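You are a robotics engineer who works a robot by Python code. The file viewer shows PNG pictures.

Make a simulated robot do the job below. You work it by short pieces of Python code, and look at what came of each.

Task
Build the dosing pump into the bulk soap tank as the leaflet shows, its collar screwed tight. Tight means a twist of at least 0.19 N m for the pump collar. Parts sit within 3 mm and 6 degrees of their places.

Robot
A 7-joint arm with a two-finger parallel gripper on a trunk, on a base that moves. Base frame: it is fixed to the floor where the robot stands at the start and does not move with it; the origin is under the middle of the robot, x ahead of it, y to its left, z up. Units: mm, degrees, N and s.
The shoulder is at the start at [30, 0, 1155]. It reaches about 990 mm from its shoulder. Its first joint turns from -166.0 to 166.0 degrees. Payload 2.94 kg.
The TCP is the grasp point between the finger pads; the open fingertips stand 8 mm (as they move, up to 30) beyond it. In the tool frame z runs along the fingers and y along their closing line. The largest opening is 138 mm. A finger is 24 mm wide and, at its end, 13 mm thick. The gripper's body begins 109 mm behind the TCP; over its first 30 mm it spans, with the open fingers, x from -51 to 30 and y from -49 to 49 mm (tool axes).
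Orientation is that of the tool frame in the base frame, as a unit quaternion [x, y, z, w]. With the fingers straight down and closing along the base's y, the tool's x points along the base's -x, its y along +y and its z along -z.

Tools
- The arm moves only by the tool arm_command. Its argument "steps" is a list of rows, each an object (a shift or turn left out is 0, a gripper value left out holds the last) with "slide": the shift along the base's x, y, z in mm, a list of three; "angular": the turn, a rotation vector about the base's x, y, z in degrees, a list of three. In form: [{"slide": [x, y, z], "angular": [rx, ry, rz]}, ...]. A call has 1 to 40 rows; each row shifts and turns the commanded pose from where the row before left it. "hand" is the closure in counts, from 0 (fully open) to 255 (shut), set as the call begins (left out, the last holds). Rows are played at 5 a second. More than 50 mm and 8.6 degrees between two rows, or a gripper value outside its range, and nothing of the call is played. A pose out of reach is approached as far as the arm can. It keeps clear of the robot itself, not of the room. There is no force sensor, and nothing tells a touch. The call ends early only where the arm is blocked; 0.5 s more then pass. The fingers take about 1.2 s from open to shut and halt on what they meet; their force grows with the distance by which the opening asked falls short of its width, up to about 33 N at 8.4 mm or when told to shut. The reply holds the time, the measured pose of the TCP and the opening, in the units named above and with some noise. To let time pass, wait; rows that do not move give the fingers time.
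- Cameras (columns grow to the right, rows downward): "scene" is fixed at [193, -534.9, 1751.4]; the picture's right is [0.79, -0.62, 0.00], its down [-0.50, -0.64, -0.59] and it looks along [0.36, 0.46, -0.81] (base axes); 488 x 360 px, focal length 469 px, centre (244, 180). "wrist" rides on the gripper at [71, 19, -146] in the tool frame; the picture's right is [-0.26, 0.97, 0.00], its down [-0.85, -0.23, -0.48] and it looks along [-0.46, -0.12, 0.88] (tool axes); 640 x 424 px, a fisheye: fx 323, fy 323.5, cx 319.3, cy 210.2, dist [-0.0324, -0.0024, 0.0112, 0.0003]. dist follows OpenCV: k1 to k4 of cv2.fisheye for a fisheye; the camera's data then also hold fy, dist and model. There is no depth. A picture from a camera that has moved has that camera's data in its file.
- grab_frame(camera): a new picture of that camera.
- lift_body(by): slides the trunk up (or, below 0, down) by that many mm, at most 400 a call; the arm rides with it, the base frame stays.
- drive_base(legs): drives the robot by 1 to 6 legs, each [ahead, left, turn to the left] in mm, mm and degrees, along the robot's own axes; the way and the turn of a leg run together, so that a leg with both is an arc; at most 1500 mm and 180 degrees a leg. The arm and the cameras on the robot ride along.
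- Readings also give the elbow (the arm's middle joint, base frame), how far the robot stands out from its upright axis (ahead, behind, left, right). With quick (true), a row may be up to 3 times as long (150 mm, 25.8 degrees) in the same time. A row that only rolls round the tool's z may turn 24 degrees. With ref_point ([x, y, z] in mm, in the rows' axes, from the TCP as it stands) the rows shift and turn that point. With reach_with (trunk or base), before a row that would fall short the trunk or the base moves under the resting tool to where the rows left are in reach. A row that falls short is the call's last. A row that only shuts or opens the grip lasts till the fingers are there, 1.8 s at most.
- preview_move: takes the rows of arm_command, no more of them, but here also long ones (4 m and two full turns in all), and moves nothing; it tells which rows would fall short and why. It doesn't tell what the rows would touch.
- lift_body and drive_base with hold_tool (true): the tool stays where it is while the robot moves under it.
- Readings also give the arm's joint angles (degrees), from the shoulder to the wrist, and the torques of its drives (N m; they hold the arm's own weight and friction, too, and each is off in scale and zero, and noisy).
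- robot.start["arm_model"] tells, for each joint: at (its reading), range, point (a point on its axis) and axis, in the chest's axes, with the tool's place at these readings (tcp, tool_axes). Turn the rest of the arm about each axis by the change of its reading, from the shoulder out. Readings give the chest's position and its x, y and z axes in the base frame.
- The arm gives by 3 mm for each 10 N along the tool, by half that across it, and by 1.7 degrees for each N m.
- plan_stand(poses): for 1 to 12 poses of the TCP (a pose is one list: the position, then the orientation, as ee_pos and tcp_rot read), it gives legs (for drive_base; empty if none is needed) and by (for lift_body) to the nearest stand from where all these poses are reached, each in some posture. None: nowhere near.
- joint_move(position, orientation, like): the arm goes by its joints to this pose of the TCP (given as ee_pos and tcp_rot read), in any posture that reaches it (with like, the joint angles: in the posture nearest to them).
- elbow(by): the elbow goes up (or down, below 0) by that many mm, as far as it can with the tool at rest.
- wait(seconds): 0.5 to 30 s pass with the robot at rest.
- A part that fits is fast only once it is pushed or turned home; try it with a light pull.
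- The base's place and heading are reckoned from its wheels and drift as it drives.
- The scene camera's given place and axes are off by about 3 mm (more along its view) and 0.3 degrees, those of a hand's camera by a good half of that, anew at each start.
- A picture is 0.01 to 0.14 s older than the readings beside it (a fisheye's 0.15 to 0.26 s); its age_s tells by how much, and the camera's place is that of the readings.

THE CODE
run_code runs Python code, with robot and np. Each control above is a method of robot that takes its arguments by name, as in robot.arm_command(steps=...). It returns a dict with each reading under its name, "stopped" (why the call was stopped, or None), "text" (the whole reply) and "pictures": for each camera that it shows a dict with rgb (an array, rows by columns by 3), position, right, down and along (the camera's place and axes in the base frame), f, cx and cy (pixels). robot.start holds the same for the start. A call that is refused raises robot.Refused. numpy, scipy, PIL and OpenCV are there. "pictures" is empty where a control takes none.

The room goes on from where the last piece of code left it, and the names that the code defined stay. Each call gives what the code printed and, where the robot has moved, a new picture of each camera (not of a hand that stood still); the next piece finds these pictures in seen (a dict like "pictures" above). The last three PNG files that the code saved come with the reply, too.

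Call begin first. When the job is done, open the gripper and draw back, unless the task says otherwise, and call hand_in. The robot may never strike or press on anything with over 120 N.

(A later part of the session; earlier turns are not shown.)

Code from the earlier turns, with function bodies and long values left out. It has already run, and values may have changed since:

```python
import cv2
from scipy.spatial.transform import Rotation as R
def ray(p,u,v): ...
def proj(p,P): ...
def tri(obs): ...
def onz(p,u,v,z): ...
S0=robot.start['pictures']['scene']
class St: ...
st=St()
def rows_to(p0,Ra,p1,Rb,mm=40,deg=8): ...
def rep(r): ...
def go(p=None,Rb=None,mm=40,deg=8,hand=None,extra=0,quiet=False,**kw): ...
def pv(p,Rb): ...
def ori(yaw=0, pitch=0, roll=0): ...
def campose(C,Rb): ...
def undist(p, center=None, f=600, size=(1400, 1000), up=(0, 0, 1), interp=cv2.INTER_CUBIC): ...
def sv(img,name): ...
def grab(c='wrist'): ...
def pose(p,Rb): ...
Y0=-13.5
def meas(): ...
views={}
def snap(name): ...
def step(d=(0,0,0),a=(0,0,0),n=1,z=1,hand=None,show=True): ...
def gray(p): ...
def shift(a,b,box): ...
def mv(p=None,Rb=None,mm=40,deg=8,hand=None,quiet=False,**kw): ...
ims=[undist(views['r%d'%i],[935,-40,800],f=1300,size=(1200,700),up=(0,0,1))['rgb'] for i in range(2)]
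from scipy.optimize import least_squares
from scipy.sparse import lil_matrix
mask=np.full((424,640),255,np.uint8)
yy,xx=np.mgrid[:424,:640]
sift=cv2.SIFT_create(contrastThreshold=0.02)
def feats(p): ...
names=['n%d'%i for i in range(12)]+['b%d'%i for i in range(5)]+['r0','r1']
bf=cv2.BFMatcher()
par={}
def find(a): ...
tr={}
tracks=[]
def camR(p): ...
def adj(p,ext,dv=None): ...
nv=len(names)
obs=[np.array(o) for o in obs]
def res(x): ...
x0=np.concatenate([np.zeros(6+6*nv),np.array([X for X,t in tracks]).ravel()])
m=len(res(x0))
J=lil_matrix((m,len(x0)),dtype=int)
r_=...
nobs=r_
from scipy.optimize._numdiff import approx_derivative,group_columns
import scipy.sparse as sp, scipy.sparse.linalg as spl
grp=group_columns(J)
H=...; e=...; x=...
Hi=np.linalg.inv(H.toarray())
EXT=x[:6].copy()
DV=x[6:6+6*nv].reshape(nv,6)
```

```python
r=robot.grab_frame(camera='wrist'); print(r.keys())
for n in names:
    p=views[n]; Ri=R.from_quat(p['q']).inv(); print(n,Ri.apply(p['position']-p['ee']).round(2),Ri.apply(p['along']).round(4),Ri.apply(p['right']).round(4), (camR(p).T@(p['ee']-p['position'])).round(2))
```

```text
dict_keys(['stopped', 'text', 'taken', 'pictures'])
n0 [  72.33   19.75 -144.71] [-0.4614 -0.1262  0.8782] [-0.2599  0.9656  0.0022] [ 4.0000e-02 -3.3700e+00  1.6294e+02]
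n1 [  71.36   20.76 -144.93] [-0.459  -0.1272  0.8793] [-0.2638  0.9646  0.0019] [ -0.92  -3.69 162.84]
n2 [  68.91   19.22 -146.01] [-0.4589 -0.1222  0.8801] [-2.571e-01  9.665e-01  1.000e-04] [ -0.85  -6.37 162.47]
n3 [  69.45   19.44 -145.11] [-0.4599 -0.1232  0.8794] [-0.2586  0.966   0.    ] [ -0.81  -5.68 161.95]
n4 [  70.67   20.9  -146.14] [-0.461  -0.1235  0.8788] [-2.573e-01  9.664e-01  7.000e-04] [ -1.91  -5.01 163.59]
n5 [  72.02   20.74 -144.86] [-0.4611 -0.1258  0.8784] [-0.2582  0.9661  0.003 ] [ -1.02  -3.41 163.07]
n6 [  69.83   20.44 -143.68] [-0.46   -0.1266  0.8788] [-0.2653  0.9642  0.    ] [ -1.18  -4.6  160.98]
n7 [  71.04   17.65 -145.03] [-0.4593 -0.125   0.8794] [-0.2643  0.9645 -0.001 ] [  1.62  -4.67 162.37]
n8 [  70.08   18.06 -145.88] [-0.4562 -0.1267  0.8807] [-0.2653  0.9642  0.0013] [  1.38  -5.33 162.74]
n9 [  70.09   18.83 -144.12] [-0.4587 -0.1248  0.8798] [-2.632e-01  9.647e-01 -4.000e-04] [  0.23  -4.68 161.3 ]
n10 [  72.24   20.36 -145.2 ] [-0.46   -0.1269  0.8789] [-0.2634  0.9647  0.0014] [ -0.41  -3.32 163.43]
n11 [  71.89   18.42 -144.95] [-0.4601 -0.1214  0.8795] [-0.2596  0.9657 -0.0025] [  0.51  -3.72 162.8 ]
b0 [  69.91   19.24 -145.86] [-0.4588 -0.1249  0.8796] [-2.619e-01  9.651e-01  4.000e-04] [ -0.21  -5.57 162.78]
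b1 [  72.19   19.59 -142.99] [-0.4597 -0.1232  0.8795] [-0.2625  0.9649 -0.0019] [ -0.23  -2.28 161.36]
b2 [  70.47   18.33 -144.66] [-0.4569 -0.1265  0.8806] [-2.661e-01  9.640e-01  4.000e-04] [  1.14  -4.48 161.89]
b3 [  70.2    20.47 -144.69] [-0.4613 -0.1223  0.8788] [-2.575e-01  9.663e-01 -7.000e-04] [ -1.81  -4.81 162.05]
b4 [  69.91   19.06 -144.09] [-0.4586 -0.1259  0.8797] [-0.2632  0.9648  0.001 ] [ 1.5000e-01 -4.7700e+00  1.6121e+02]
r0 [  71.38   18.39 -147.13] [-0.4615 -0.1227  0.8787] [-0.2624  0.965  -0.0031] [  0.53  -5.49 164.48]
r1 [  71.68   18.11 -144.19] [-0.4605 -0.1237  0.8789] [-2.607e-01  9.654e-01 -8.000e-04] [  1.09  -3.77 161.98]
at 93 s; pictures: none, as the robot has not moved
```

```python
CN=np.mean([R.from_quat(views[n]['q']).inv().apply(views[n]['position']-views[n]['ee']) for n in names],0)
RN=R.concatenate([R.from_quat(views[n]['q']).inv()*R.from_matrix(camR(views[n])) for n in names]).mean()
print(CN)
def fuse(p):
    Rt=R.concatenate([R.from_quat(p['q']),R.from_matrix(camR(p))*RN.inv()]).mean()
    ee=0.5*(p['ee']+p['position']-Rt.apply(CN)); M=(Rt*RN).as_matrix()
    q=dict(p); q.update(ee=ee,q=Rt.as_quat(),position=ee+Rt.apply(CN),right=M[:,0],down=M[:,1],along=M[:,2]); return q
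raw=dict(views)
for n in names: views[n]=fuse(raw[n])
def res(x):
    ext=x[:6];dv=x[6:6+6*nv].reshape(nv,6);P=x[6+6*nv:].reshape(-1,3);out=[]
    for i,n in enumerate(names):
        out.append(((proj(adj(views[n],ext,dv[i]),P[obs[i][:,0].astype(int)])-obs[i][:,1:])/0.3).ravel())
    out.append((dv/np.array([.5,.5,.5,.1,.1,.1])).ravel()); out.append(ext/np.array([2,2,2,.2,.2,.2]))
    return np.concatenate(out)
for it in range(8):
    r0=res(x); Jm=approx_derivative(res,x,method='2-point',abs_step=1e-4,sparsity=(J,grp))
    w=np.ones(m); e=np.hypot(r0[:nobs:2],r0[1:nobs:2]); w[:nobs]=np.repeat(1/(1+(e/(2 if it>1 else 8))**2),2)
    H=Jm.T@sp.diags(w)@Jm+1e-6*sp.eye(len(x)); x=x-spl.spsolve(H.tocsc(),Jm.T@(w*r0))
EXT=x[:6].copy(); DV=x[6:6+6*nv].reshape(nv,6); MAP=x[6+6*nv:].reshape(-1,3)
print('ext',EXT.round(2),'dv sd',DV.std(0).round(2), 'mount',(CN+RN.apply(EXT[:3])).round(2))
V={n:adj(views[n],EXT,DV[i]) for i,n in enumerate(names)}
from scipy.ndimage import map_coordinates, gaussian_filter1d
def circ(c,r,th): return np.asarray(c,float)+r*np.stack([np.cos(th),np.sin(th),0*th],-1)
def edgepts(p,c,r,sign,w=2.5,chan=None,th=None,thr=3):
    img=gray(p) if chan is None else chan(p['rgb'].astype(np.float32))
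    th=np.radians(np.arange(0,360,6.)) if th is None else np.radians(np.asarray(th,float))
    ds=np.arange(-w,w+.01,0.1); out=[]
    for t in th:
        P=np.asarray(c,float)+np.outer(r+ds,[np.cos(t),np.sin(t),0]); uv=proj(p,P)
        v=map_coordinates(img,[uv[:,1],uv[:,0]],order=3,prefilter=False,mode='nearest'); g=gaussian_filter1d(v,2,order=1,mode='nearest')*10
        g=g*sign if sign else np.abs(g); k=np.argmax(g)
        if 2<k<len(ds)-3 and g[k]>thr: out.append(uv[k])
    return np.array(out)
def fitc(ps,c,r,sign,fixz=False,fixr=False,ws=(4,2,1.5),**kw):
    c=np.array(c,float)
    for w in ws:
        E=[(p,edgepts(p,c,r,sign,w,**kw)) for p in ps]
        rays=[ray(p,*uv) for p,e in E for uv in e]; O=np.array([a for a,b in rays]);D=np.array([b for a,b in rays])
        def f(y):
            z=c[2] if fixz else y[2]; P=O+D*((z-O[:,2])/D[:,2])[:,None]
            return np.hypot(P[:,0]-y[0],P[:,1]-y[1])-(r if fixr else y[3])
        s=least_squares(f,[*c,r],loss='cauchy',f_scale=0.3)
        c=np.array([s.x[0],s.x[1],c[2] if fixz else s.x[2]]); r=r if fixr else s.x[3]
    print('c',c.round(2),'d',round(2*r,2),'n',len(O),'mad',np.median(np.abs(s.fun)).round(2)); return c,r
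NECK,rn=fitc([V['n%d'%i] for i in range(12)],[570,-342,930],18.5,+1)
fitc([V['n%d'%i] for i in range(12)],NECK,21,-1,fixz=True,ws=(1.5,1))
red=lambda a:a[...,0]-a[...,1]
print(tri([(V['r1'],307,151),(V['b4'],330.5,188)]))
print(tri([(V['b%d'%i],*uv) for i,uv in [(4,(347,158))]]+[(S0,241,105)]))
```

```text
[  70.82338041   19.35608198 -144.9599605 ]
ext [ 1.01  1.93 -2.02 -0.03 -0.01 -0.12] dv sd [0.37 0.28 0.37 0.05 0.05 0.06] mount [  69.85   20.14 -147.65]
c [ 568.76 -341.04  937.47] d 37.88 n 720 mad 0.2
c [ 568.37 -340.91  937.47] d 43.82 n 509 mad 0.27
(array([928.1,  -6.3, 785.5]), [0.2, 0.2])
(array([678.3,  97. , 954. ]), [1.0, 1.0])
at 93 s; pictures: none, as the robot has not moved
```

```python
def over(p,center,circles=(),pts=(),f=2000,size=(700,600),up=(1,0,0),lines=()):
    u=undist(p,center,f=f,size=size,up=up); im=u['rgb'].copy()
    cols=[(255,255,0),(0,255,255),(255,0,255),(0,255,0),(255,128,0),(255,255,255)]
    for i,(c,r) in enumerate(circles):
        uv=proj(u,circ(c,r,np.radians(np.arange(0,360,8.))))
        for a in uv: cv2.circle(im,tuple(np.round(a).astype(int)),1,cols[i%6],-1)
    for i,P in enumerate(pts):
        a=np.round(proj(u,P)).astype(int); cv2.drawMarker(im,tuple(a),cols[i%6],cv2.MARKER_CROSS,12,1)
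    for i,(A,B) in enumerate(lines):
        cv2.line(im,tuple(np.round(proj(u,A)).astype(int)),tuple(np.round(proj(u,B)).astype(int)),cols[i%6],1)
    return im
rp=[V['r0'],V['r1'],V['b4']]
print('ring outer far half'); RING,rr=fitc(rp,[928,-6,788],21,-1,chan=red,th=np.arange(-110,90,5),ws=(3,2))
print('ring inner near half'); a,b=fitc(rp,RING,15.5,+1,chan=red,th=np.arange(90,250,5),ws=(3,2),fixz=True)
bp=[V['b%d'%i] for i in (1,2,3,4)]
print('body bore'); BODY,rb=fitc(bp,[676,96,960],12.5,+1,ws=(4,2))
print('body flange'); FL,rf=fitc(bp,[676,96,948],21,+1,chan=lambda a:a[...,0]-a[...,2],ws=(4,2))
print('collar hole'); a=tri([(V['b4'],282,231),(V['b0'],*proj(V['b0'],[915,-92,850]))]); print(a)
sv(np.vstack([np.hstack([over(V[n],RING,[(RING,rr)],up=(0,0,1)) for n in ('r0','r1')]),np.hstack([over(V[n],BODY,[(BODY,rb),(FL,rf)],up=(0,0,1)) for n in ('b1','b4')])]),'b.png')
```

```text
ring outer far half
c [926.68  -6.57 790.74] d 44.26 n 120 mad 0.19
ring inner near half
c [925.81  -6.15 790.74] d 30.12 n 96 mad 0.35
body bore
c [676.12  96.57 959.21] d 24.59 n 240 mad 0.3
body flange
c [676.29  96.29 947.75] d 43.72 n 230 mad 0.19
collar hole
(array([905. , -92.5, 854. ]), [4.2, 4.2])
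at 93 s; pictures: b.png
```

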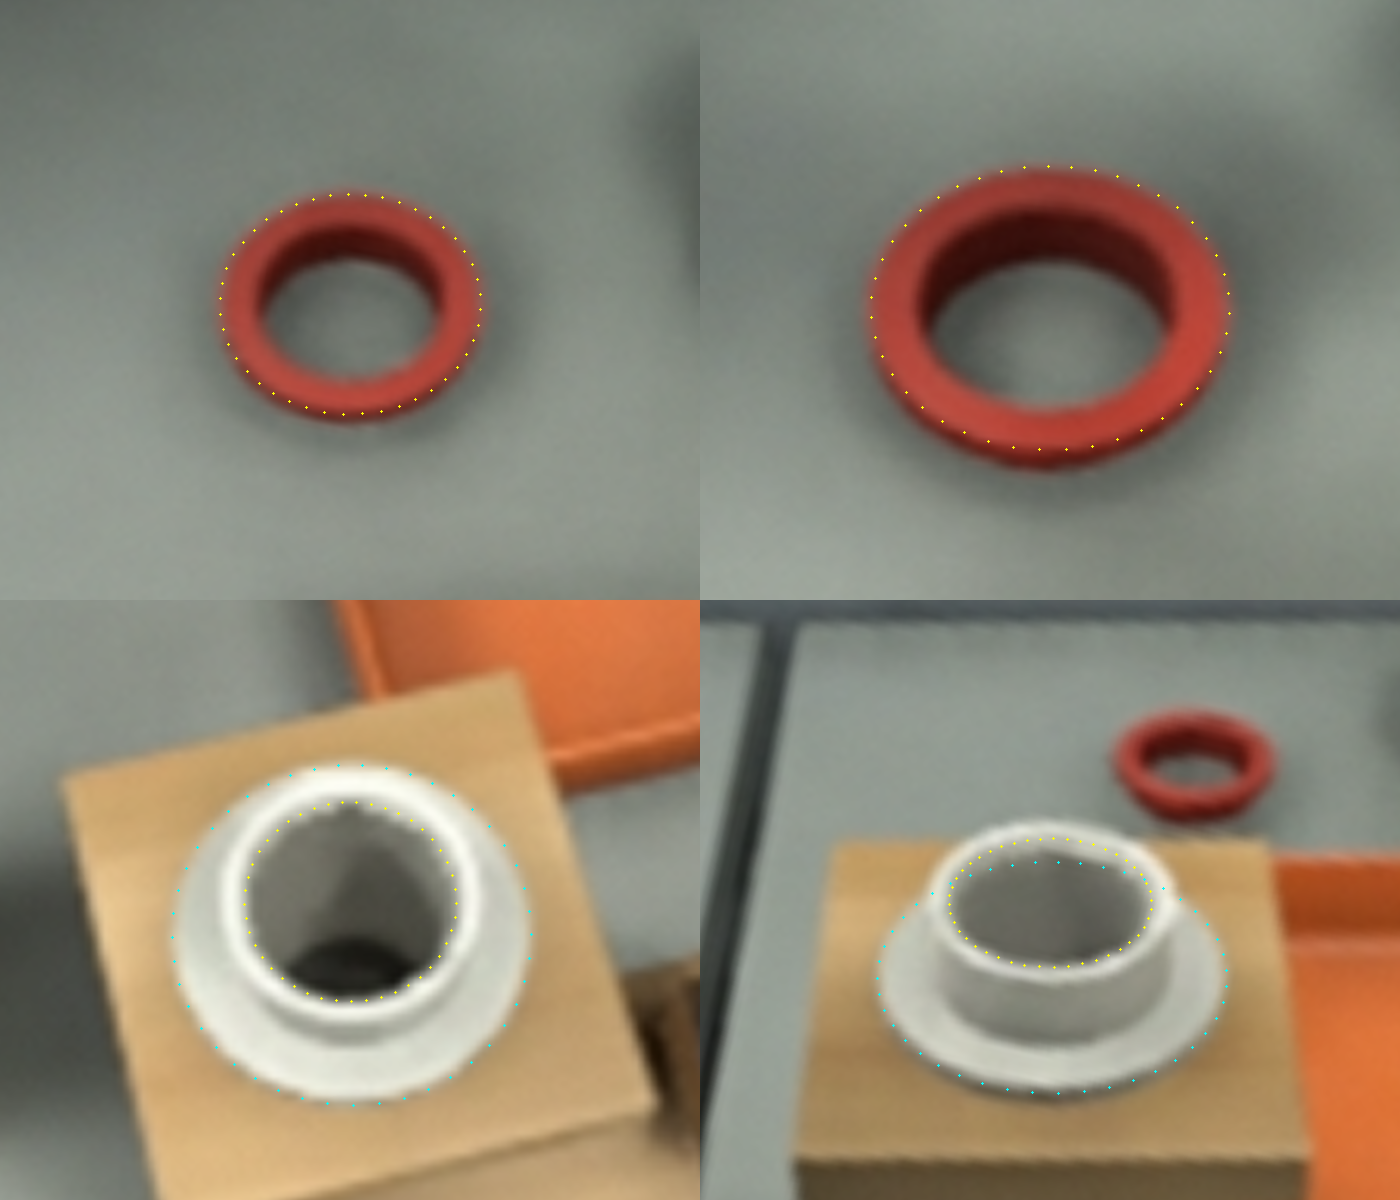

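```python
def snap(name,wait=0.5):
    if wait: st.r=robot.wait(seconds=wait)
    r=robot.grab_frame(camera='wrist'); p=dict(r['pictures']['wrist'])
    p['ee']=np.array(st.r['ee_pos']); p['q']=st.r['tcp_rot']; p['open']=st.r['opening']
    raw[name]=p; views[name]=fuse(p); V[name]=adj(views[name],EXT); return V[name]
def toolcam(p):
    M=RN.as_matrix(); o=CN+M@EXT[:3]; M=M@R.from_rotvec(EXT[3:],degrees=True).as_matrix()
    q=dict(p); q.update(position=o,right=M[:,0],down=M[:,1],along=M[:,2]); return q
def hand(h,n=3):
    r=robot.arm_command(steps=[{'slide':[0,0,0]}]*n,hand=int(h)); st.r=r; print('hand',h,'opening',r['opening'],r['ee_pos']); return r
mv([895,10,890],ori(Y0,20))
for h in (100,150,180,210,235,255):
    hand(h); snap('h%d'%h)
ims=[]
for h in (100,150,180,210,235,255):
    t=toolcam(V['h%d'%h]); o=t['open']/2
    ims.append(over(t,[0,0,20],f=900,size=(520,500),up=(-1,0,0),pts=[[12,s*o,z] for z in (30,20,10) for s in (1,-1)]+[[-12,s*o,z] for z in (30,20,10) for s in (1,-1)]))
sv(np.vstack([np.hstack(ims[:3]),np.hstack(ims[3:])]),'b.png')
```

```text
t 93.9 pos [894.9, 10.6, 891.3] err [-0.1  0.6  1.3] rot err [-0.02 -0.06  0.32] open 138.1 stop None
hand 100 opening 84.2 [894.8, 10.5, 891.8]
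hand 150 opening 56.9 [894.8, 10.5, 891.8]
hand 180 opening 41.0 [894.8, 10.5, 891.8]
hand 210 opening 23.5 [894.8, 10.5, 891.8]
hand 235 opening 10.8 [894.8, 10.5, 891.8]
hand 255 opening 0.0 [894.8, 10.5, 891.8]
at 104 s; pictures: scene, wrist, b.png
```

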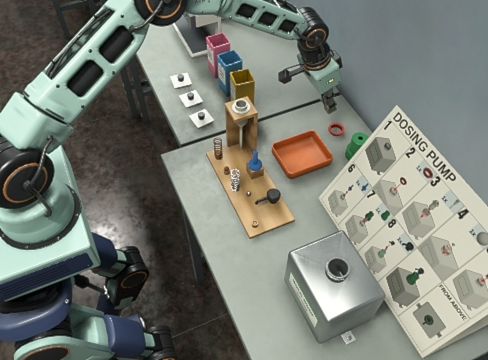

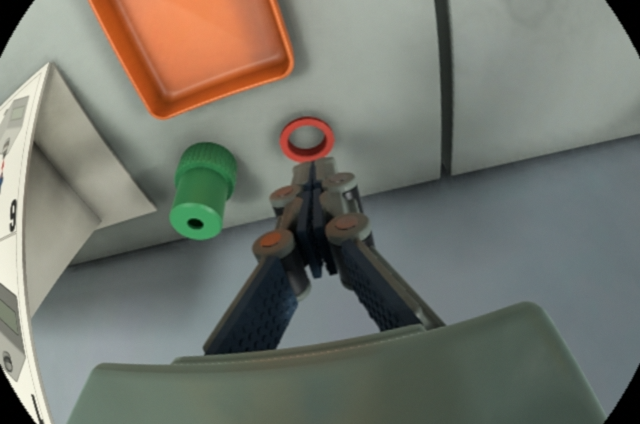

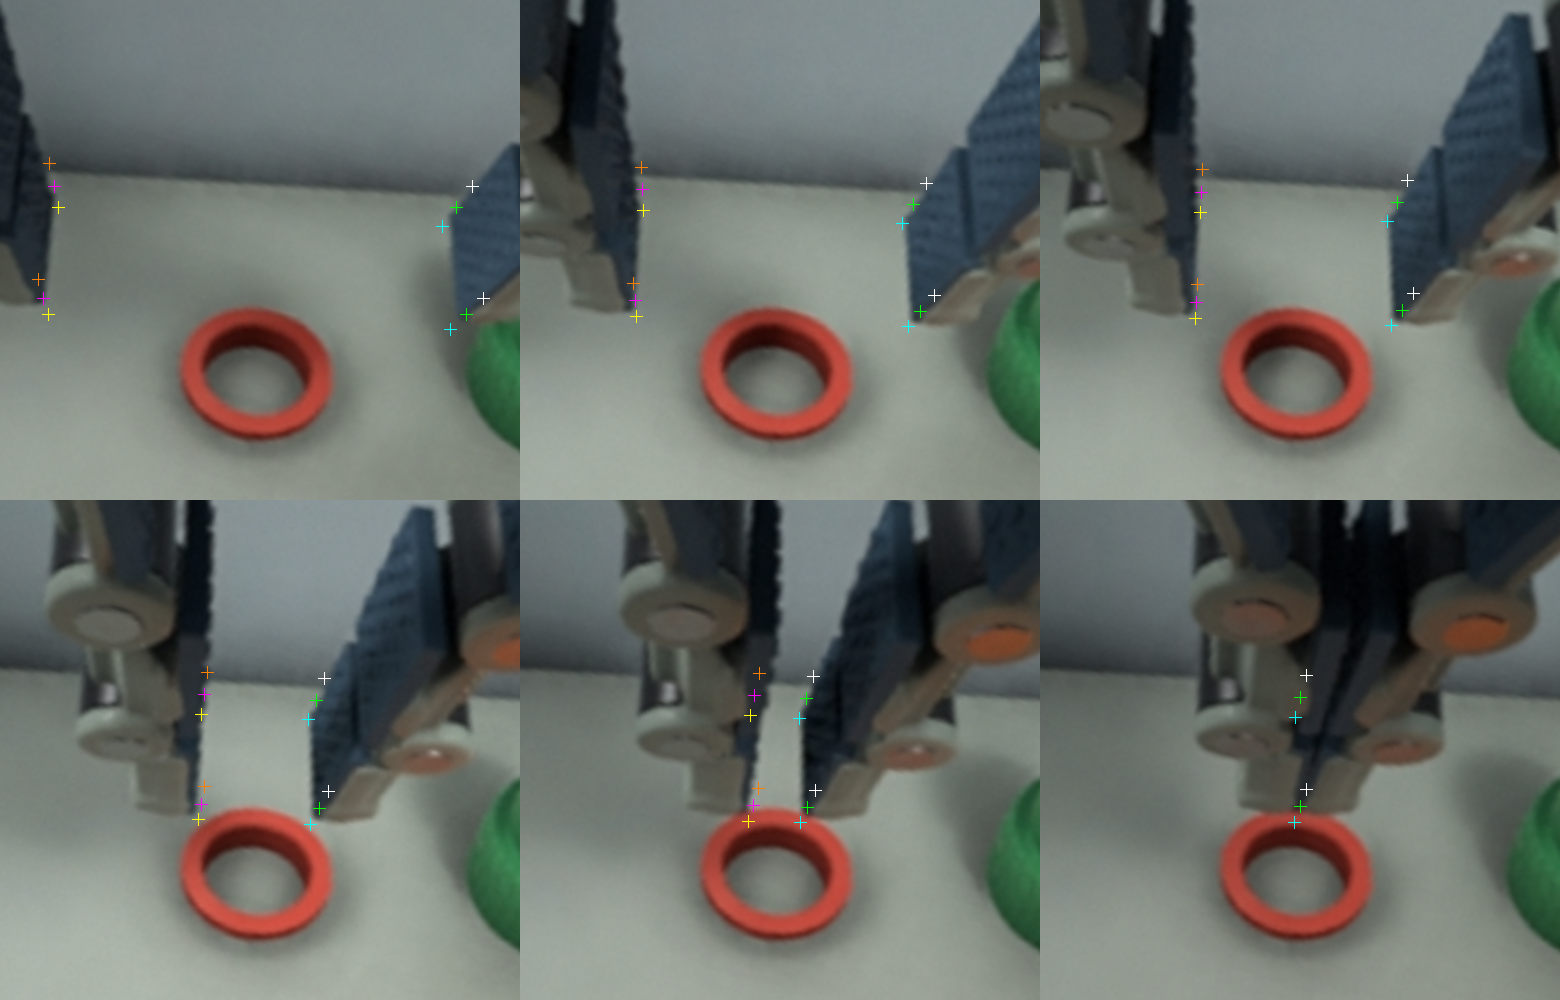

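```python
def fitz(ps,c,r,sign,th,chan=None,w=4):
    c=np.array(c,float)
    for w_ in (w,2):
        rays=[ray(p,*uv) for p in ps for uv in edgepts(p,c,r,sign,w_,chan=chan,th=th)]
        O=np.array([a for a,b in rays]);D=np.array([b for a,b in rays])
        f=lambda y:np.hypot(*((O+D*((y[0]-O[:,2])/D[:,2])[:,None])[:,:2]-c[:2]).T)-r
        s=least_squares(f,[c[2]],loss='cauchy',f_scale=.3); c[2]=s.x[0]
    print('z',c[2].round(2),len(O),np.median(np.abs(s.fun)).round(2)); return c[2]
rp=[V['r0'],V['r1'],V['b4'],V['h100'],V['h150']]
RING,rr=fitc(rp,RING,22,-1,chan=red,th=np.arange(-110,90,5),ws=(2,2))
fitz(rp,RING-[0,0,9],15.3,+1,np.arange(-70,50,5),red)
fitz(rp,RING-[0,0,3],22,-1,np.arange(120,220,5),red)
grn=lambda a:a[...,1]-a[...,0]
print(tri([(V['b4'],282,231),(V['h255'],195,222)]))
hand(135)
Rb=ori(Y0,15); pv(RING-Rb.apply([0,0,25]),Rb)
Rb=ori(Y0,10); pv(RING-Rb.apply([0,0,25]),Rb)
Rb=ori(Y0,5); pv(RING-Rb.apply([0,0,25]),Rb)
```

```text
c [926.91  -6.87 791.93] d 44.08 n 200 mad 0.2
z 781.25 120 0.41
z 788.54 100 0.63
(array([907.6, -97.9, 848.6]), [0.7, 0.7])
hand 135 opening 65.0 [894.8, 10.5, 891.8]
every row is in reach
every row is in reach
would fall short: row 1 (row 1: the arm is stretched; short by 13.0 mm and 2.0 degrees; no clear posture reaches the last pose from here; it does with the base 100.0 mm ahead and 0.0 to the left; it does with the tool turned by [16.0, -26.0, 2.0] degrees about the base axes; with reach_with the robot looks for a place from which the rows are in reach)
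at 105 s; pictures: scene, wrist
```

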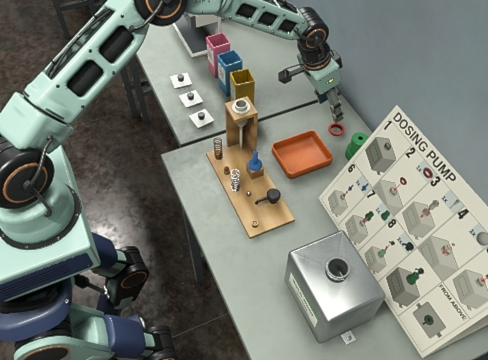

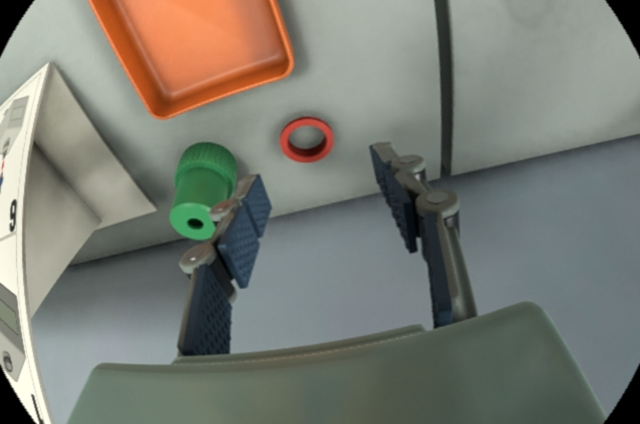

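```python
TIP=29.0
Rr=ori(Y0,15)
G=np.array([RING[0],RING[1],790.0])   # grasp point in the world
GT=np.array([0,0,TIP-4.0])            # grasp point in the tool
st.p=st.p+np.array([0,0,0])
mv(G+[0,0,40]-Rr.apply(GT),Rr)
mv(G+[0,0,14]-Rr.apply(GT),Rr,mm=10)
p=snap('r2')
c,_=fitc([p],RING,22.05,-1,chan=red,th=np.arange(-80,60,5),ws=(3,2),fixz=True,fixr=True)
c2,_=fitc([p],RING,15.2,+1,chan=red,th=np.arange(100,240,5),ws=(3,2),fixz=True,fixr=True)
def intool(p,P): return R.from_quat(p['q']).inv().apply(np.asarray(P)-p['ee'])
def fromtool(p,T): return R.from_quat(p['q']).apply(T)+p['ee']
print(fromtool(p,GT).round(1),st.r['joint angles'])
sv(over(p,RING,[(RING,22)],[G,fromtool(p,GT)],f=1500,size=(1000,700),up=(0,0,1)),'b.png')
```

```text
t 105.8 pos [920.4, -5.4, 853.6] err [-0.2 -0.  -0.5] rot err [-0.13 -0.27  0.16] open 65.0 stop None
t 106.8 pos [920.3, -5.0, 828.6] err [-0.3  0.4  0.5] rot err [-0.14 -0.25  0.29] open 65.0 stop None
Traceback (most recent call last):
  File "code24", line 10, in <module>
    c,_=fitc([p],RING,22.05,-1,chan=red,th=np.arange(-80,60,5),ws=(3,2),fixz=True,fixr=True)
        ~~~~^^^^^^^^^^^^^^^^^^^^^^^^^^^^^^^^^^^^^^^^^^^^^^^^^^^^^^^^^^^^^^^^^^^^^^^^^^^^^^^^
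  File "code20", line 44, in fitc
    s=least_squares(f,[*c,r],loss='cauchy',f_scale=0.3)
  File "code20", line 42, in f
    z=c[2] if fixz else y[2]; P=O+D*((z-O[:,2])/D[:,2])[:,None]
                                        ~^^^^^
IndexError: too many indices for array: array is 1-dimensional, but 2 were indexed
at 107 s; pictures: scene, wrist
```

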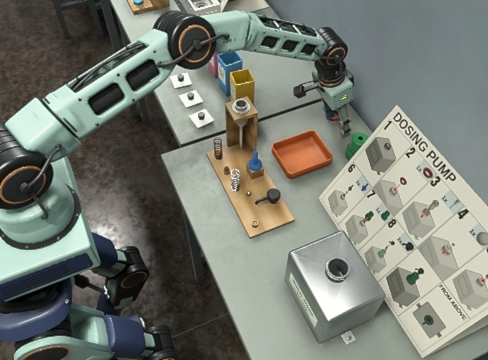

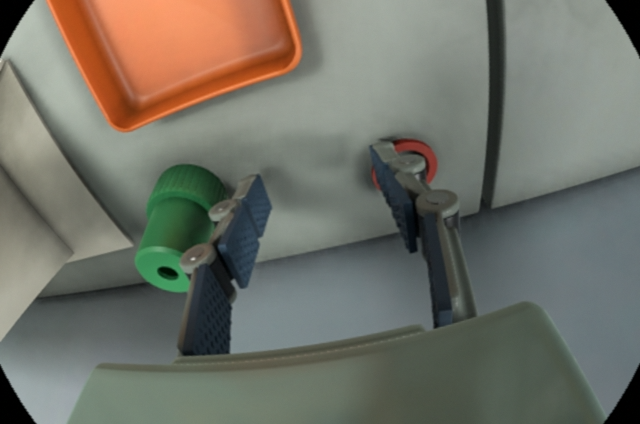

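```python
p=V['r2']
print(p['ee'],p['position'],raw['r2']['position'])
print('ring pred',proj(p,RING),'collar pred',proj(p,[907.6,-97.9,848.6]))
print('ring seen',onz(p,405,167,791.5))
s=seen['scene']
print(onz(S0,336,129,790), proj(s,RING))
sv(np.hstack([cv2.resize(a[80:180,290:390],None,fx=7,fy=7,interpolation=cv2.INTER_CUBIC) for a in (S0['rgb'],s['rgb'])]),'s.png')
sv(over(p,RING,[(RING,22)],[[907.6,-97.9,848.6]],f=800,size=(1200,800),up=(0,0,1)),'b.png')
```

```text
[920.27698921  -5.28462956 829.02238916] [821.42627709  39.00018885 952.92913237] [821.   37.7 950.3]
ring pred [316.22592845 165.70893411] collar pred [167.34382204 269.87539161]
ring seen [956.4  42.2 791.5]
[928.3  -5.6 790. ] [336.0308135  129.01668428]
at 107 s; pictures: s.png, b.png
```

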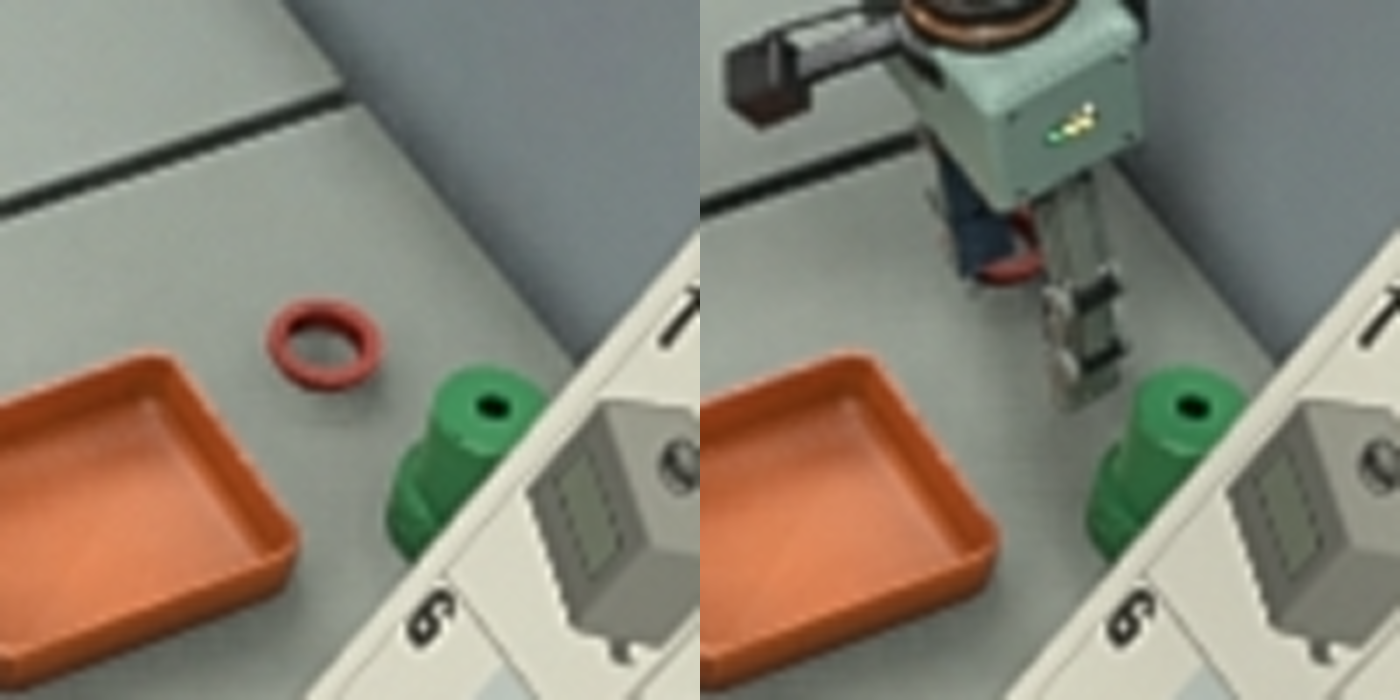

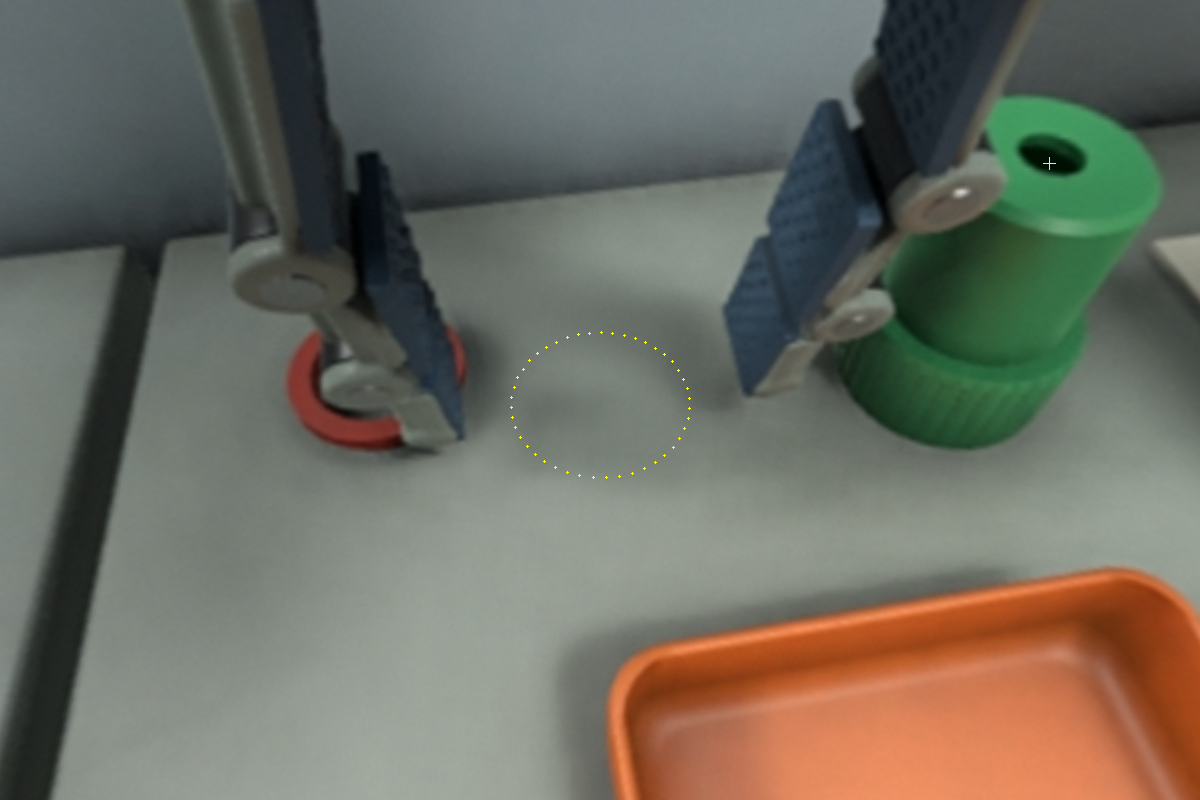

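```python
mv(st.p+[0,0,40],mm=15)
Rr=ori(Y0,20)
mv([935,35,865],Rr,mm=20); p=snap('r3')
mv([905,50,875],Rr,mm=20); p=snap('r4')
rp=[V['r3'],V['r4']]
RING,rr=fitc(rp,[956,42,791.5],22.05,-1,chan=red,th=np.arange(-110,90,5),ws=(5,3,2),fixz=True)
fitc(rp,RING,15.2,+1,chan=red,th=np.arange(100,240,5),ws=(3,2),fixz=True)
sv(np.hstack([over(q,RING,[(RING,22)],f=1200,up=(0,0,1)) for q in rp]),'b.png')
for a in (15,18,20):
    Rb=ori(Y0,a); pv(RING-Rb.apply([0,0,25]),Rb)
```

```text
t 108.3 pos [921.0, -4.3, 869.5] err [0.4 1.1 1.4] rot err [-0.05 -0.39  0.29] open 65.0 stop None
t 109.4 pos [934.8, 34.6, 864.1] err [-0.2 -0.4 -0.9] rot err [-0.33 -0.02  0.15] open 65.0 stop None
t 110.7 pos [903.5, 49.7, 874.9] err [-1.5 -0.3 -0.1] rot err [-0.23 -0.15  0.17] open 65.0 stop None
c [958.67  39.99 791.5 ] d 44.11 n 80 mad 0.09
c [957.88  40.21 791.5 ] d 30.78 n 56 mad 0.18
every row is in reach
every row is in reach
every row is in reach
at 111 s; pictures: scene, wrist, b.png
```

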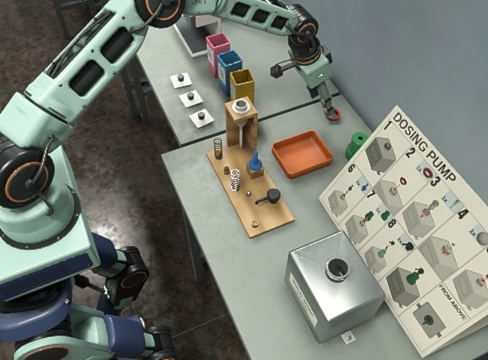

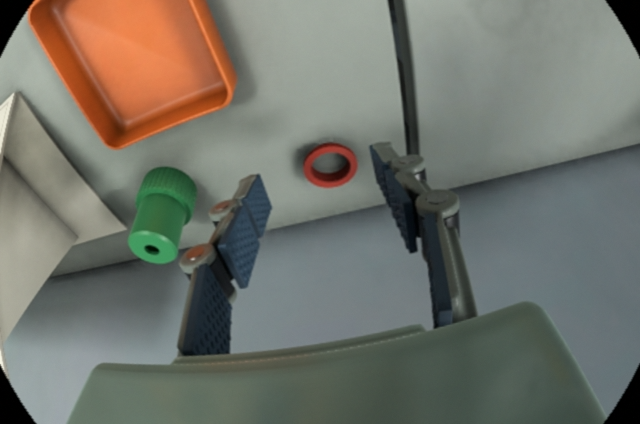

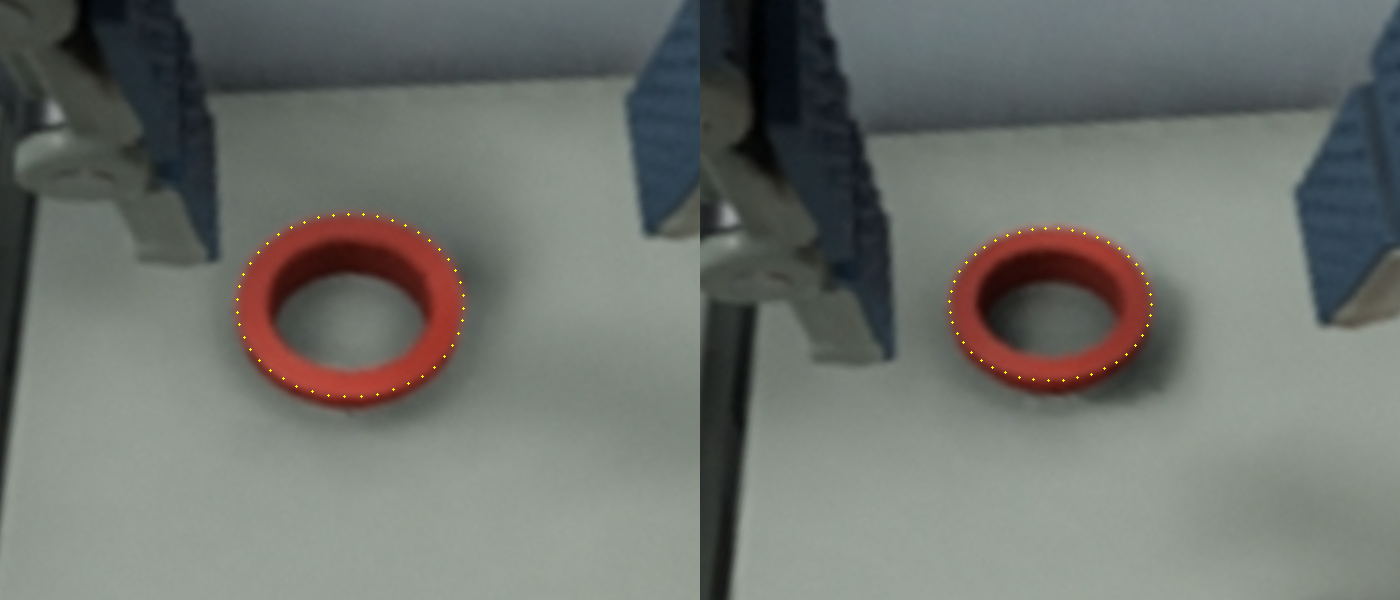

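```python
RING=np.array([958.3,40.1,791.5])
Rr=ori(Y0,17)
G=np.array([RING[0],RING[1],790.0]); GT=np.array([0,0,TIP-4.5])
mv(G+[0,0,45]-Rr.apply(GT),Rr,mm=20)
mv(G+[0,0,16]-Rr.apply(GT),Rr,mm=10)
p=snap('r5')
def intool(p,P): return R.from_quat(p['q']).inv().apply(np.asarray(P)-p['ee'])
def fromtool(p,T): return R.from_quat(p['q']).apply(T)+p['ee']
sv(over(p,RING,[(RING,22)],[G,fromtool(p,GT)],f=1500,size=(1000,700),up=(0,0,1)),'b.png')
print(fromtool(p,GT).round(1),st.r['joint angles'])
c,_=fitc([p],RING,22.05,-1,chan=red,th=np.arange(-80,60,5),ws=(3,2),fixz=True,fixr=True)
c2,_=fitc([p],RING,15.3,+1,chan=red,th=np.arange(100,240,5),ws=(3,2),fixz=True,fixr=True)
```

```text
t 112.4 pos [950.8, 42.2, 858.2] err [-0.5  0.4 -0.2] rot err [-0.23 -0.23  0.12] open 65.0 stop None
t 113.3 pos [950.4, 43.0, 829.8] err [-0.9  1.2  0.4] rot err [-0.12 -0.24  0.13] open 65.0 stop None
[956.9  41.6 807.1] [-20.4, 80.2, -23.6, 33.7, 22.5, 51.8, 7.8]
c [959.09  40.76 791.5 ] d 44.1 n 28 mad 0.01
c [958.04  41.21 791.5 ] d 30.6 n 28 mad 0.1
at 114 s; pictures: scene, wrist, b.png
```

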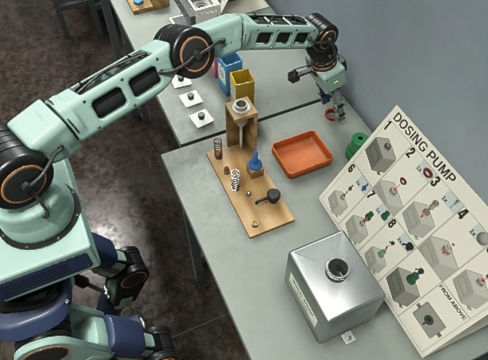

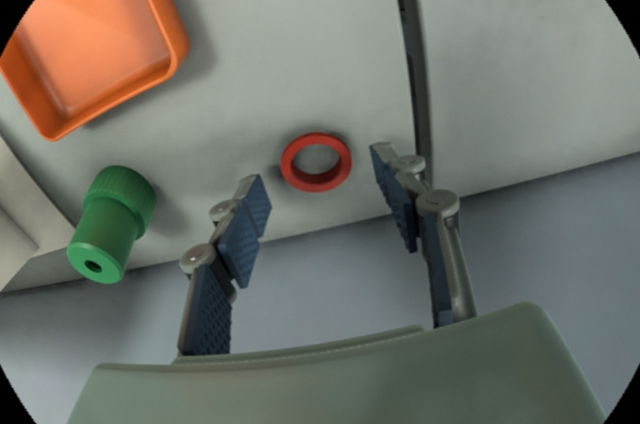

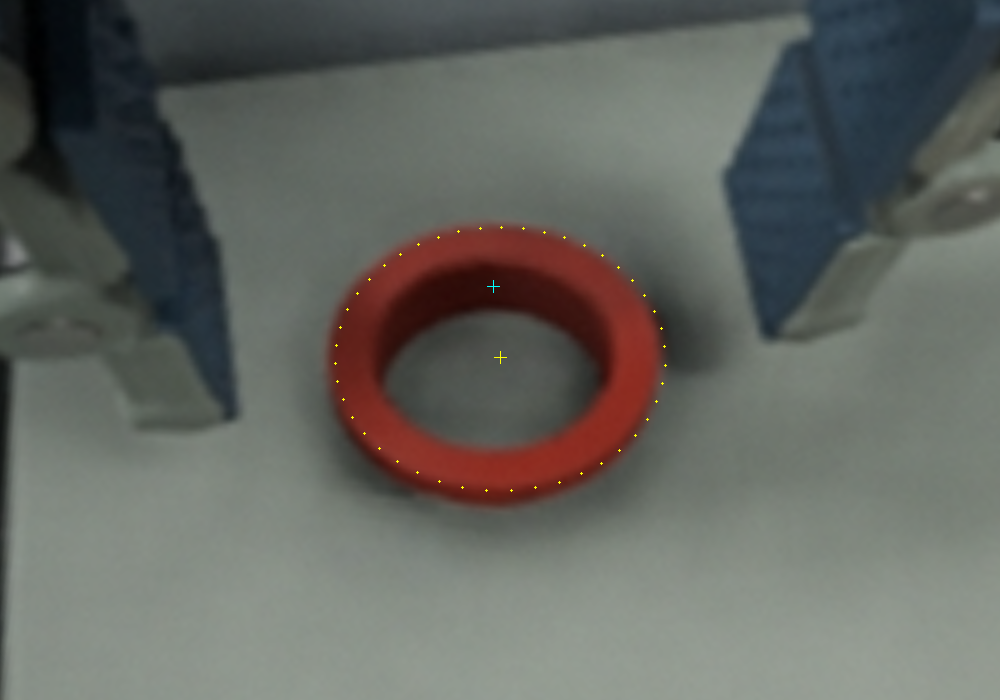

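```python
def H(op): return int(round(255*(1-op/138.1)))
mv(st.p+[1.3,-0.6,-16.5],mm=6)
p=snap('r6'); print(fromtool(p,GT).round(1))
hand(H(50),2); hand(H(39),4)
p=snap('r7'); print(p['open'])
mv(st.p+[-5,0,25],mm=8)
p=snap('r8'); print(p['open'])
sv(np.hstack([over(V[n],fromtool(V[n],GT),[(fromtool(V[n],GT)+[0,0,1.5],22)],f=1500,size=(520,600),up=(0,0,1)) for n in ('r6','r7','r8')]),'b.png')
```

```text
t 115.0 pos [951.2, 41.9, 812.7] err [-1.4  0.7 -0.2] rot err [-0.12 -0.24  0.13] open 65.0 stop None
[958.2  40.1 789.6]
hand 163 opening 50.1 [951.1, 41.7, 812.7]
hand 183 opening 43.6 [951.1, 41.6, 812.7]
43.6
t 119.3 pos [947.7, 42.4, 837.9] err [ 0.1  1.2 -0. ] rot err [-0.12 -0.24  0.13] open 43.6 stop None
43.6
at 120 s; pictures: scene, wrist, b.png
```

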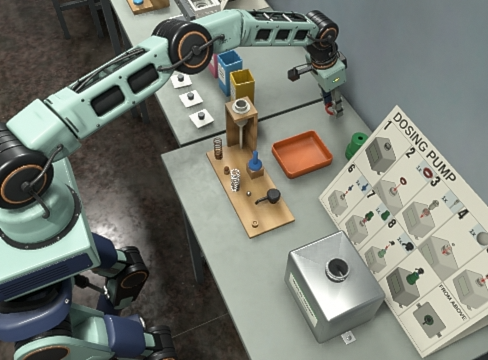

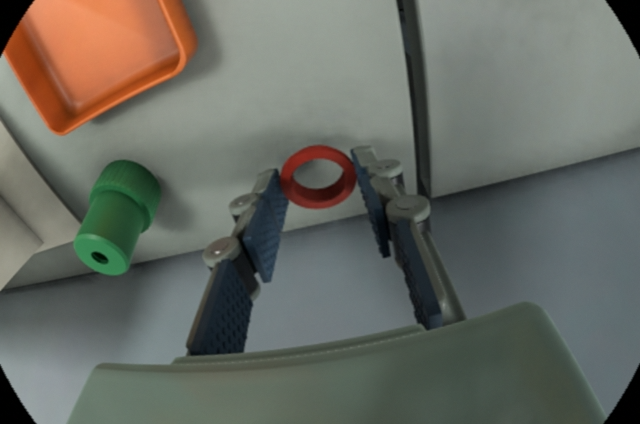

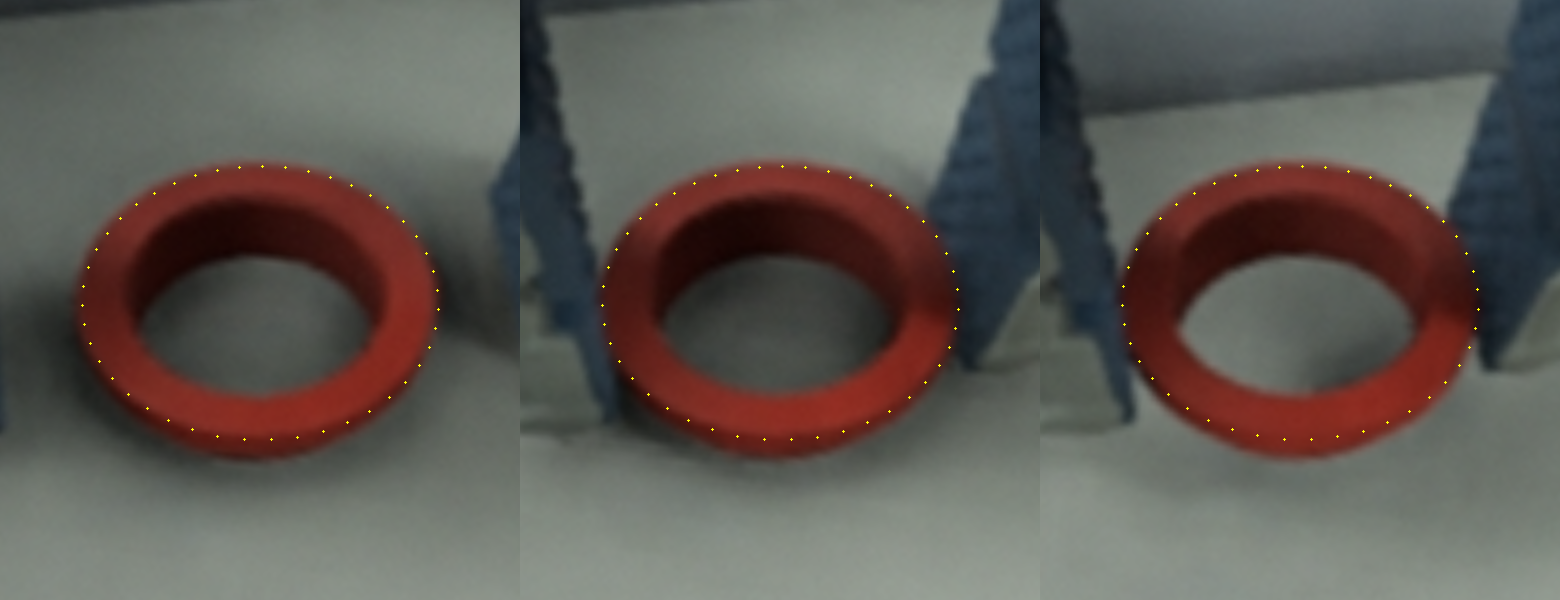

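```python
mapdes=np.array([views[names[i]]['des'][k] for X,t in tracks for i,k in t]); mapid=np.array([j for j,(X,t) in enumerate(tracks) for _ in t])
def localize(p,show=True):
    g=cv2.resize(cv2.cvtColor(p['rgb'],cv2.COLOR_RGB2GRAY),None,fx=2,fy=2,interpolation=cv2.INTER_CUBIC)
    k,d=sift.detectAndCompute(g,None); kp=(np.array([q.pt for q in k])+0.25)/2-0.5
    ms=bf.match(d,mapdes); uv=np.array([kp[m.queryIdx] for m in ms]); P=MAP[mapid[[m.trainIdx for m in ms]]]; ds=np.array([m.distance for m in ms])
    ok=(np.linalg.norm(proj(p,P)-uv,axis=1)<4)&(ds<250); uv=uv[ok];P=P[ok]
    if len(P)<8:
        if show: print('few matches',len(P))
        return p
    z6=np.zeros(6); dv=z6.copy()
    for it in range(6):
        e=np.linalg.norm(proj(adj(p,z6,dv),P)-uv,axis=1); w=1/np.sqrt(1+(e/(2 if it<2 else 0.6))**2)
        dv=least_squares(lambda y:np.concatenate([((proj(adj(p,z6,y),P)-uv)*w[:,None]/0.4).ravel(),y/np.array([.5,.5,.5,.1,.1,.1])]),dv,diff_step=None,x_scale=1.).x
    if show: print('loc n',len(P),'med',np.median(e).round(2),'dv',dv.round(2))
    return adj(p,z6,dv)
def lsnap(n,**kw):
    V[n]=localize(snap(n,**kw)); return V[n]
RT=GT+Rr.inv().apply([0,0,1.5])+np.array([-0.3,0.2,-0.2])  # ring top centre in the tool
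mv([900,30,920],mm=25)
mv([700,-30,1030],mm=35)
mv([570,-220,1020],mm=35)
mv(NECK+[0,0,35]-Rr.apply(RT),Rr,mm=30)
p=lsnap('p0'); print(fromtool(p,RT).round(1),NECK.round(1),p['open'])
sv(over(p,NECK+[0,0,15],[(fromtool(p,RT),22),(NECK,19)],f=1500,size=(1000,800),up=(0,0,1)),'b.png')
```

```text
t 121.0 pos [899.6, 29.2, 919.9] err [-0.4 -0.8 -0.1] rot err [-0.12 -0.24  0.13] open 43.6 stop None
t 123.0 pos [699.7, -28.9, 1029.6] err [-0.3  1.1 -0.4] rot err [-0.23 -0.23  0.12] open 43.6 stop None
t 125.0 pos [569.0, -218.1, 1020.4] err [-1.   1.9  0.4] rot err [-0.12 -0.24  0.13] open 43.6 stop None
t 126.5 pos [561.1, -338.0, 994.8] err [-0.4  1.5  0.7] rot err [-0.23 -0.23  0.12] open 43.6 stop None
loc n 115 med 0.48 dv [-0.64 -0.17  0.26 -0.04  0.04 -0.01]
[ 568.2 -340.4  972.9] [ 568.8 -341.   937.5] 43.6
at 127 s; pictures: scene, wrist, b.png
```

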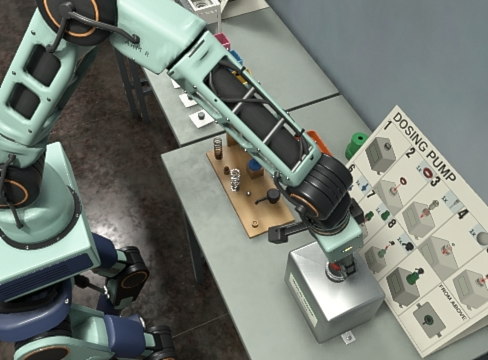

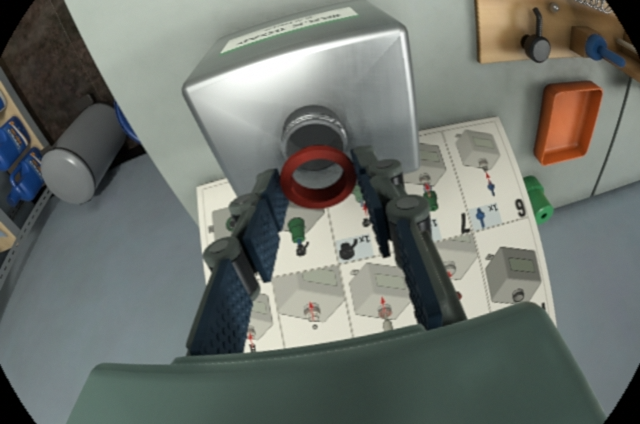

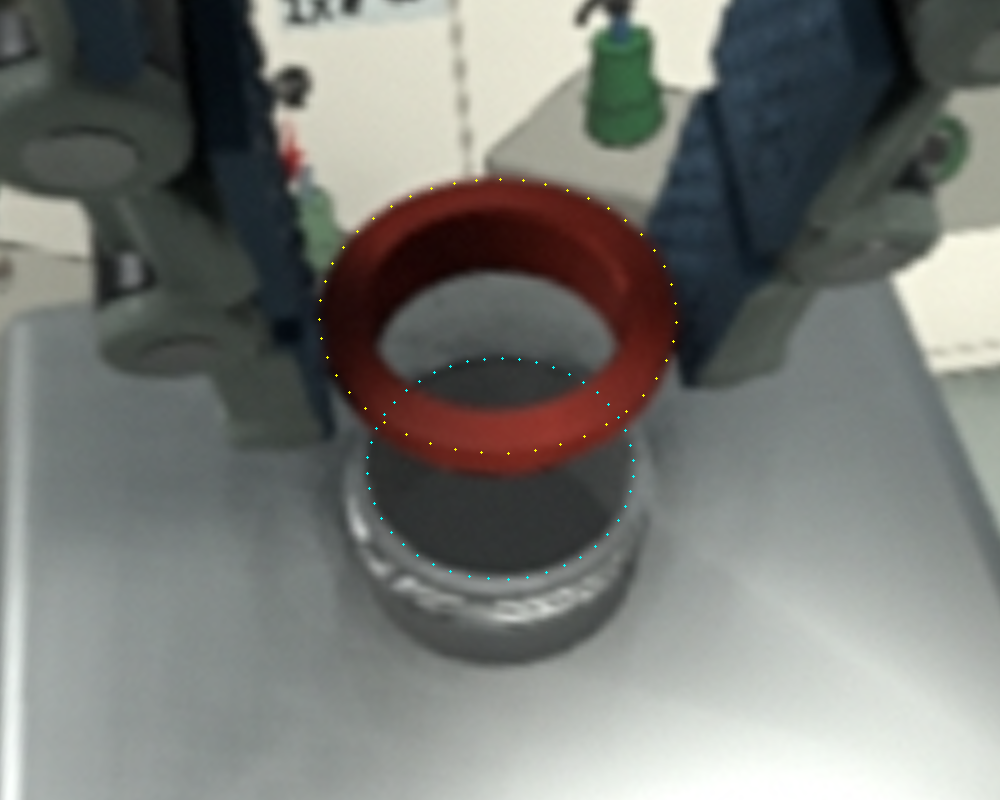

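```python
def servo(T,target,name,mm=6,gain=1.0):
    """shift so that tool point T (as last localized) gets to target"""
    cur=fromtool(st.v,T); d=np.asarray(target)-cur; d[:2]*=gain
    mv(st.p+d,mm=mm,quiet=True); st.v=lsnap(name); print('now',fromtool(st.v,T).round(1),'target',np.round(target,1),'open',st.v['open'],'tau',st.r['joint torques']); return st.v
st.v=p
servo(RT,NECK+[0,0,20],'p1')
servo(RT,NECK+[0,0,13],'p2',mm=4)
p=st.v
sv(over(p,NECK+[0,0,5],[(fromtool(p,RT),22),(NECK,19)],f=1800,size=(1000,800),up=(0,0,1)),'b.png')
```

```text
loc n 102 med 0.5 dv [ 0.1  -0.7  -0.25 -0.03  0.07 -0.06]
now [ 569.1 -340.9  958. ] target [ 568.8 -341.   957.5] open 43.6 tau [-0.27, -17.26, -2.72, -6.02, 0.26, -0.17, -0.08]
loc n 103 med 0.4 dv [-0.44 -0.3  -0.19 -0.01  0.08 -0.02]
now [ 569.1 -341.   950.2] target [ 568.8 -341.   950.5] open 43.6 tau [0.07, -17.89, -2.65, -6.37, 0.28, -0.22, -0.01]
at 130 s; pictures: scene, wrist, b.png
```

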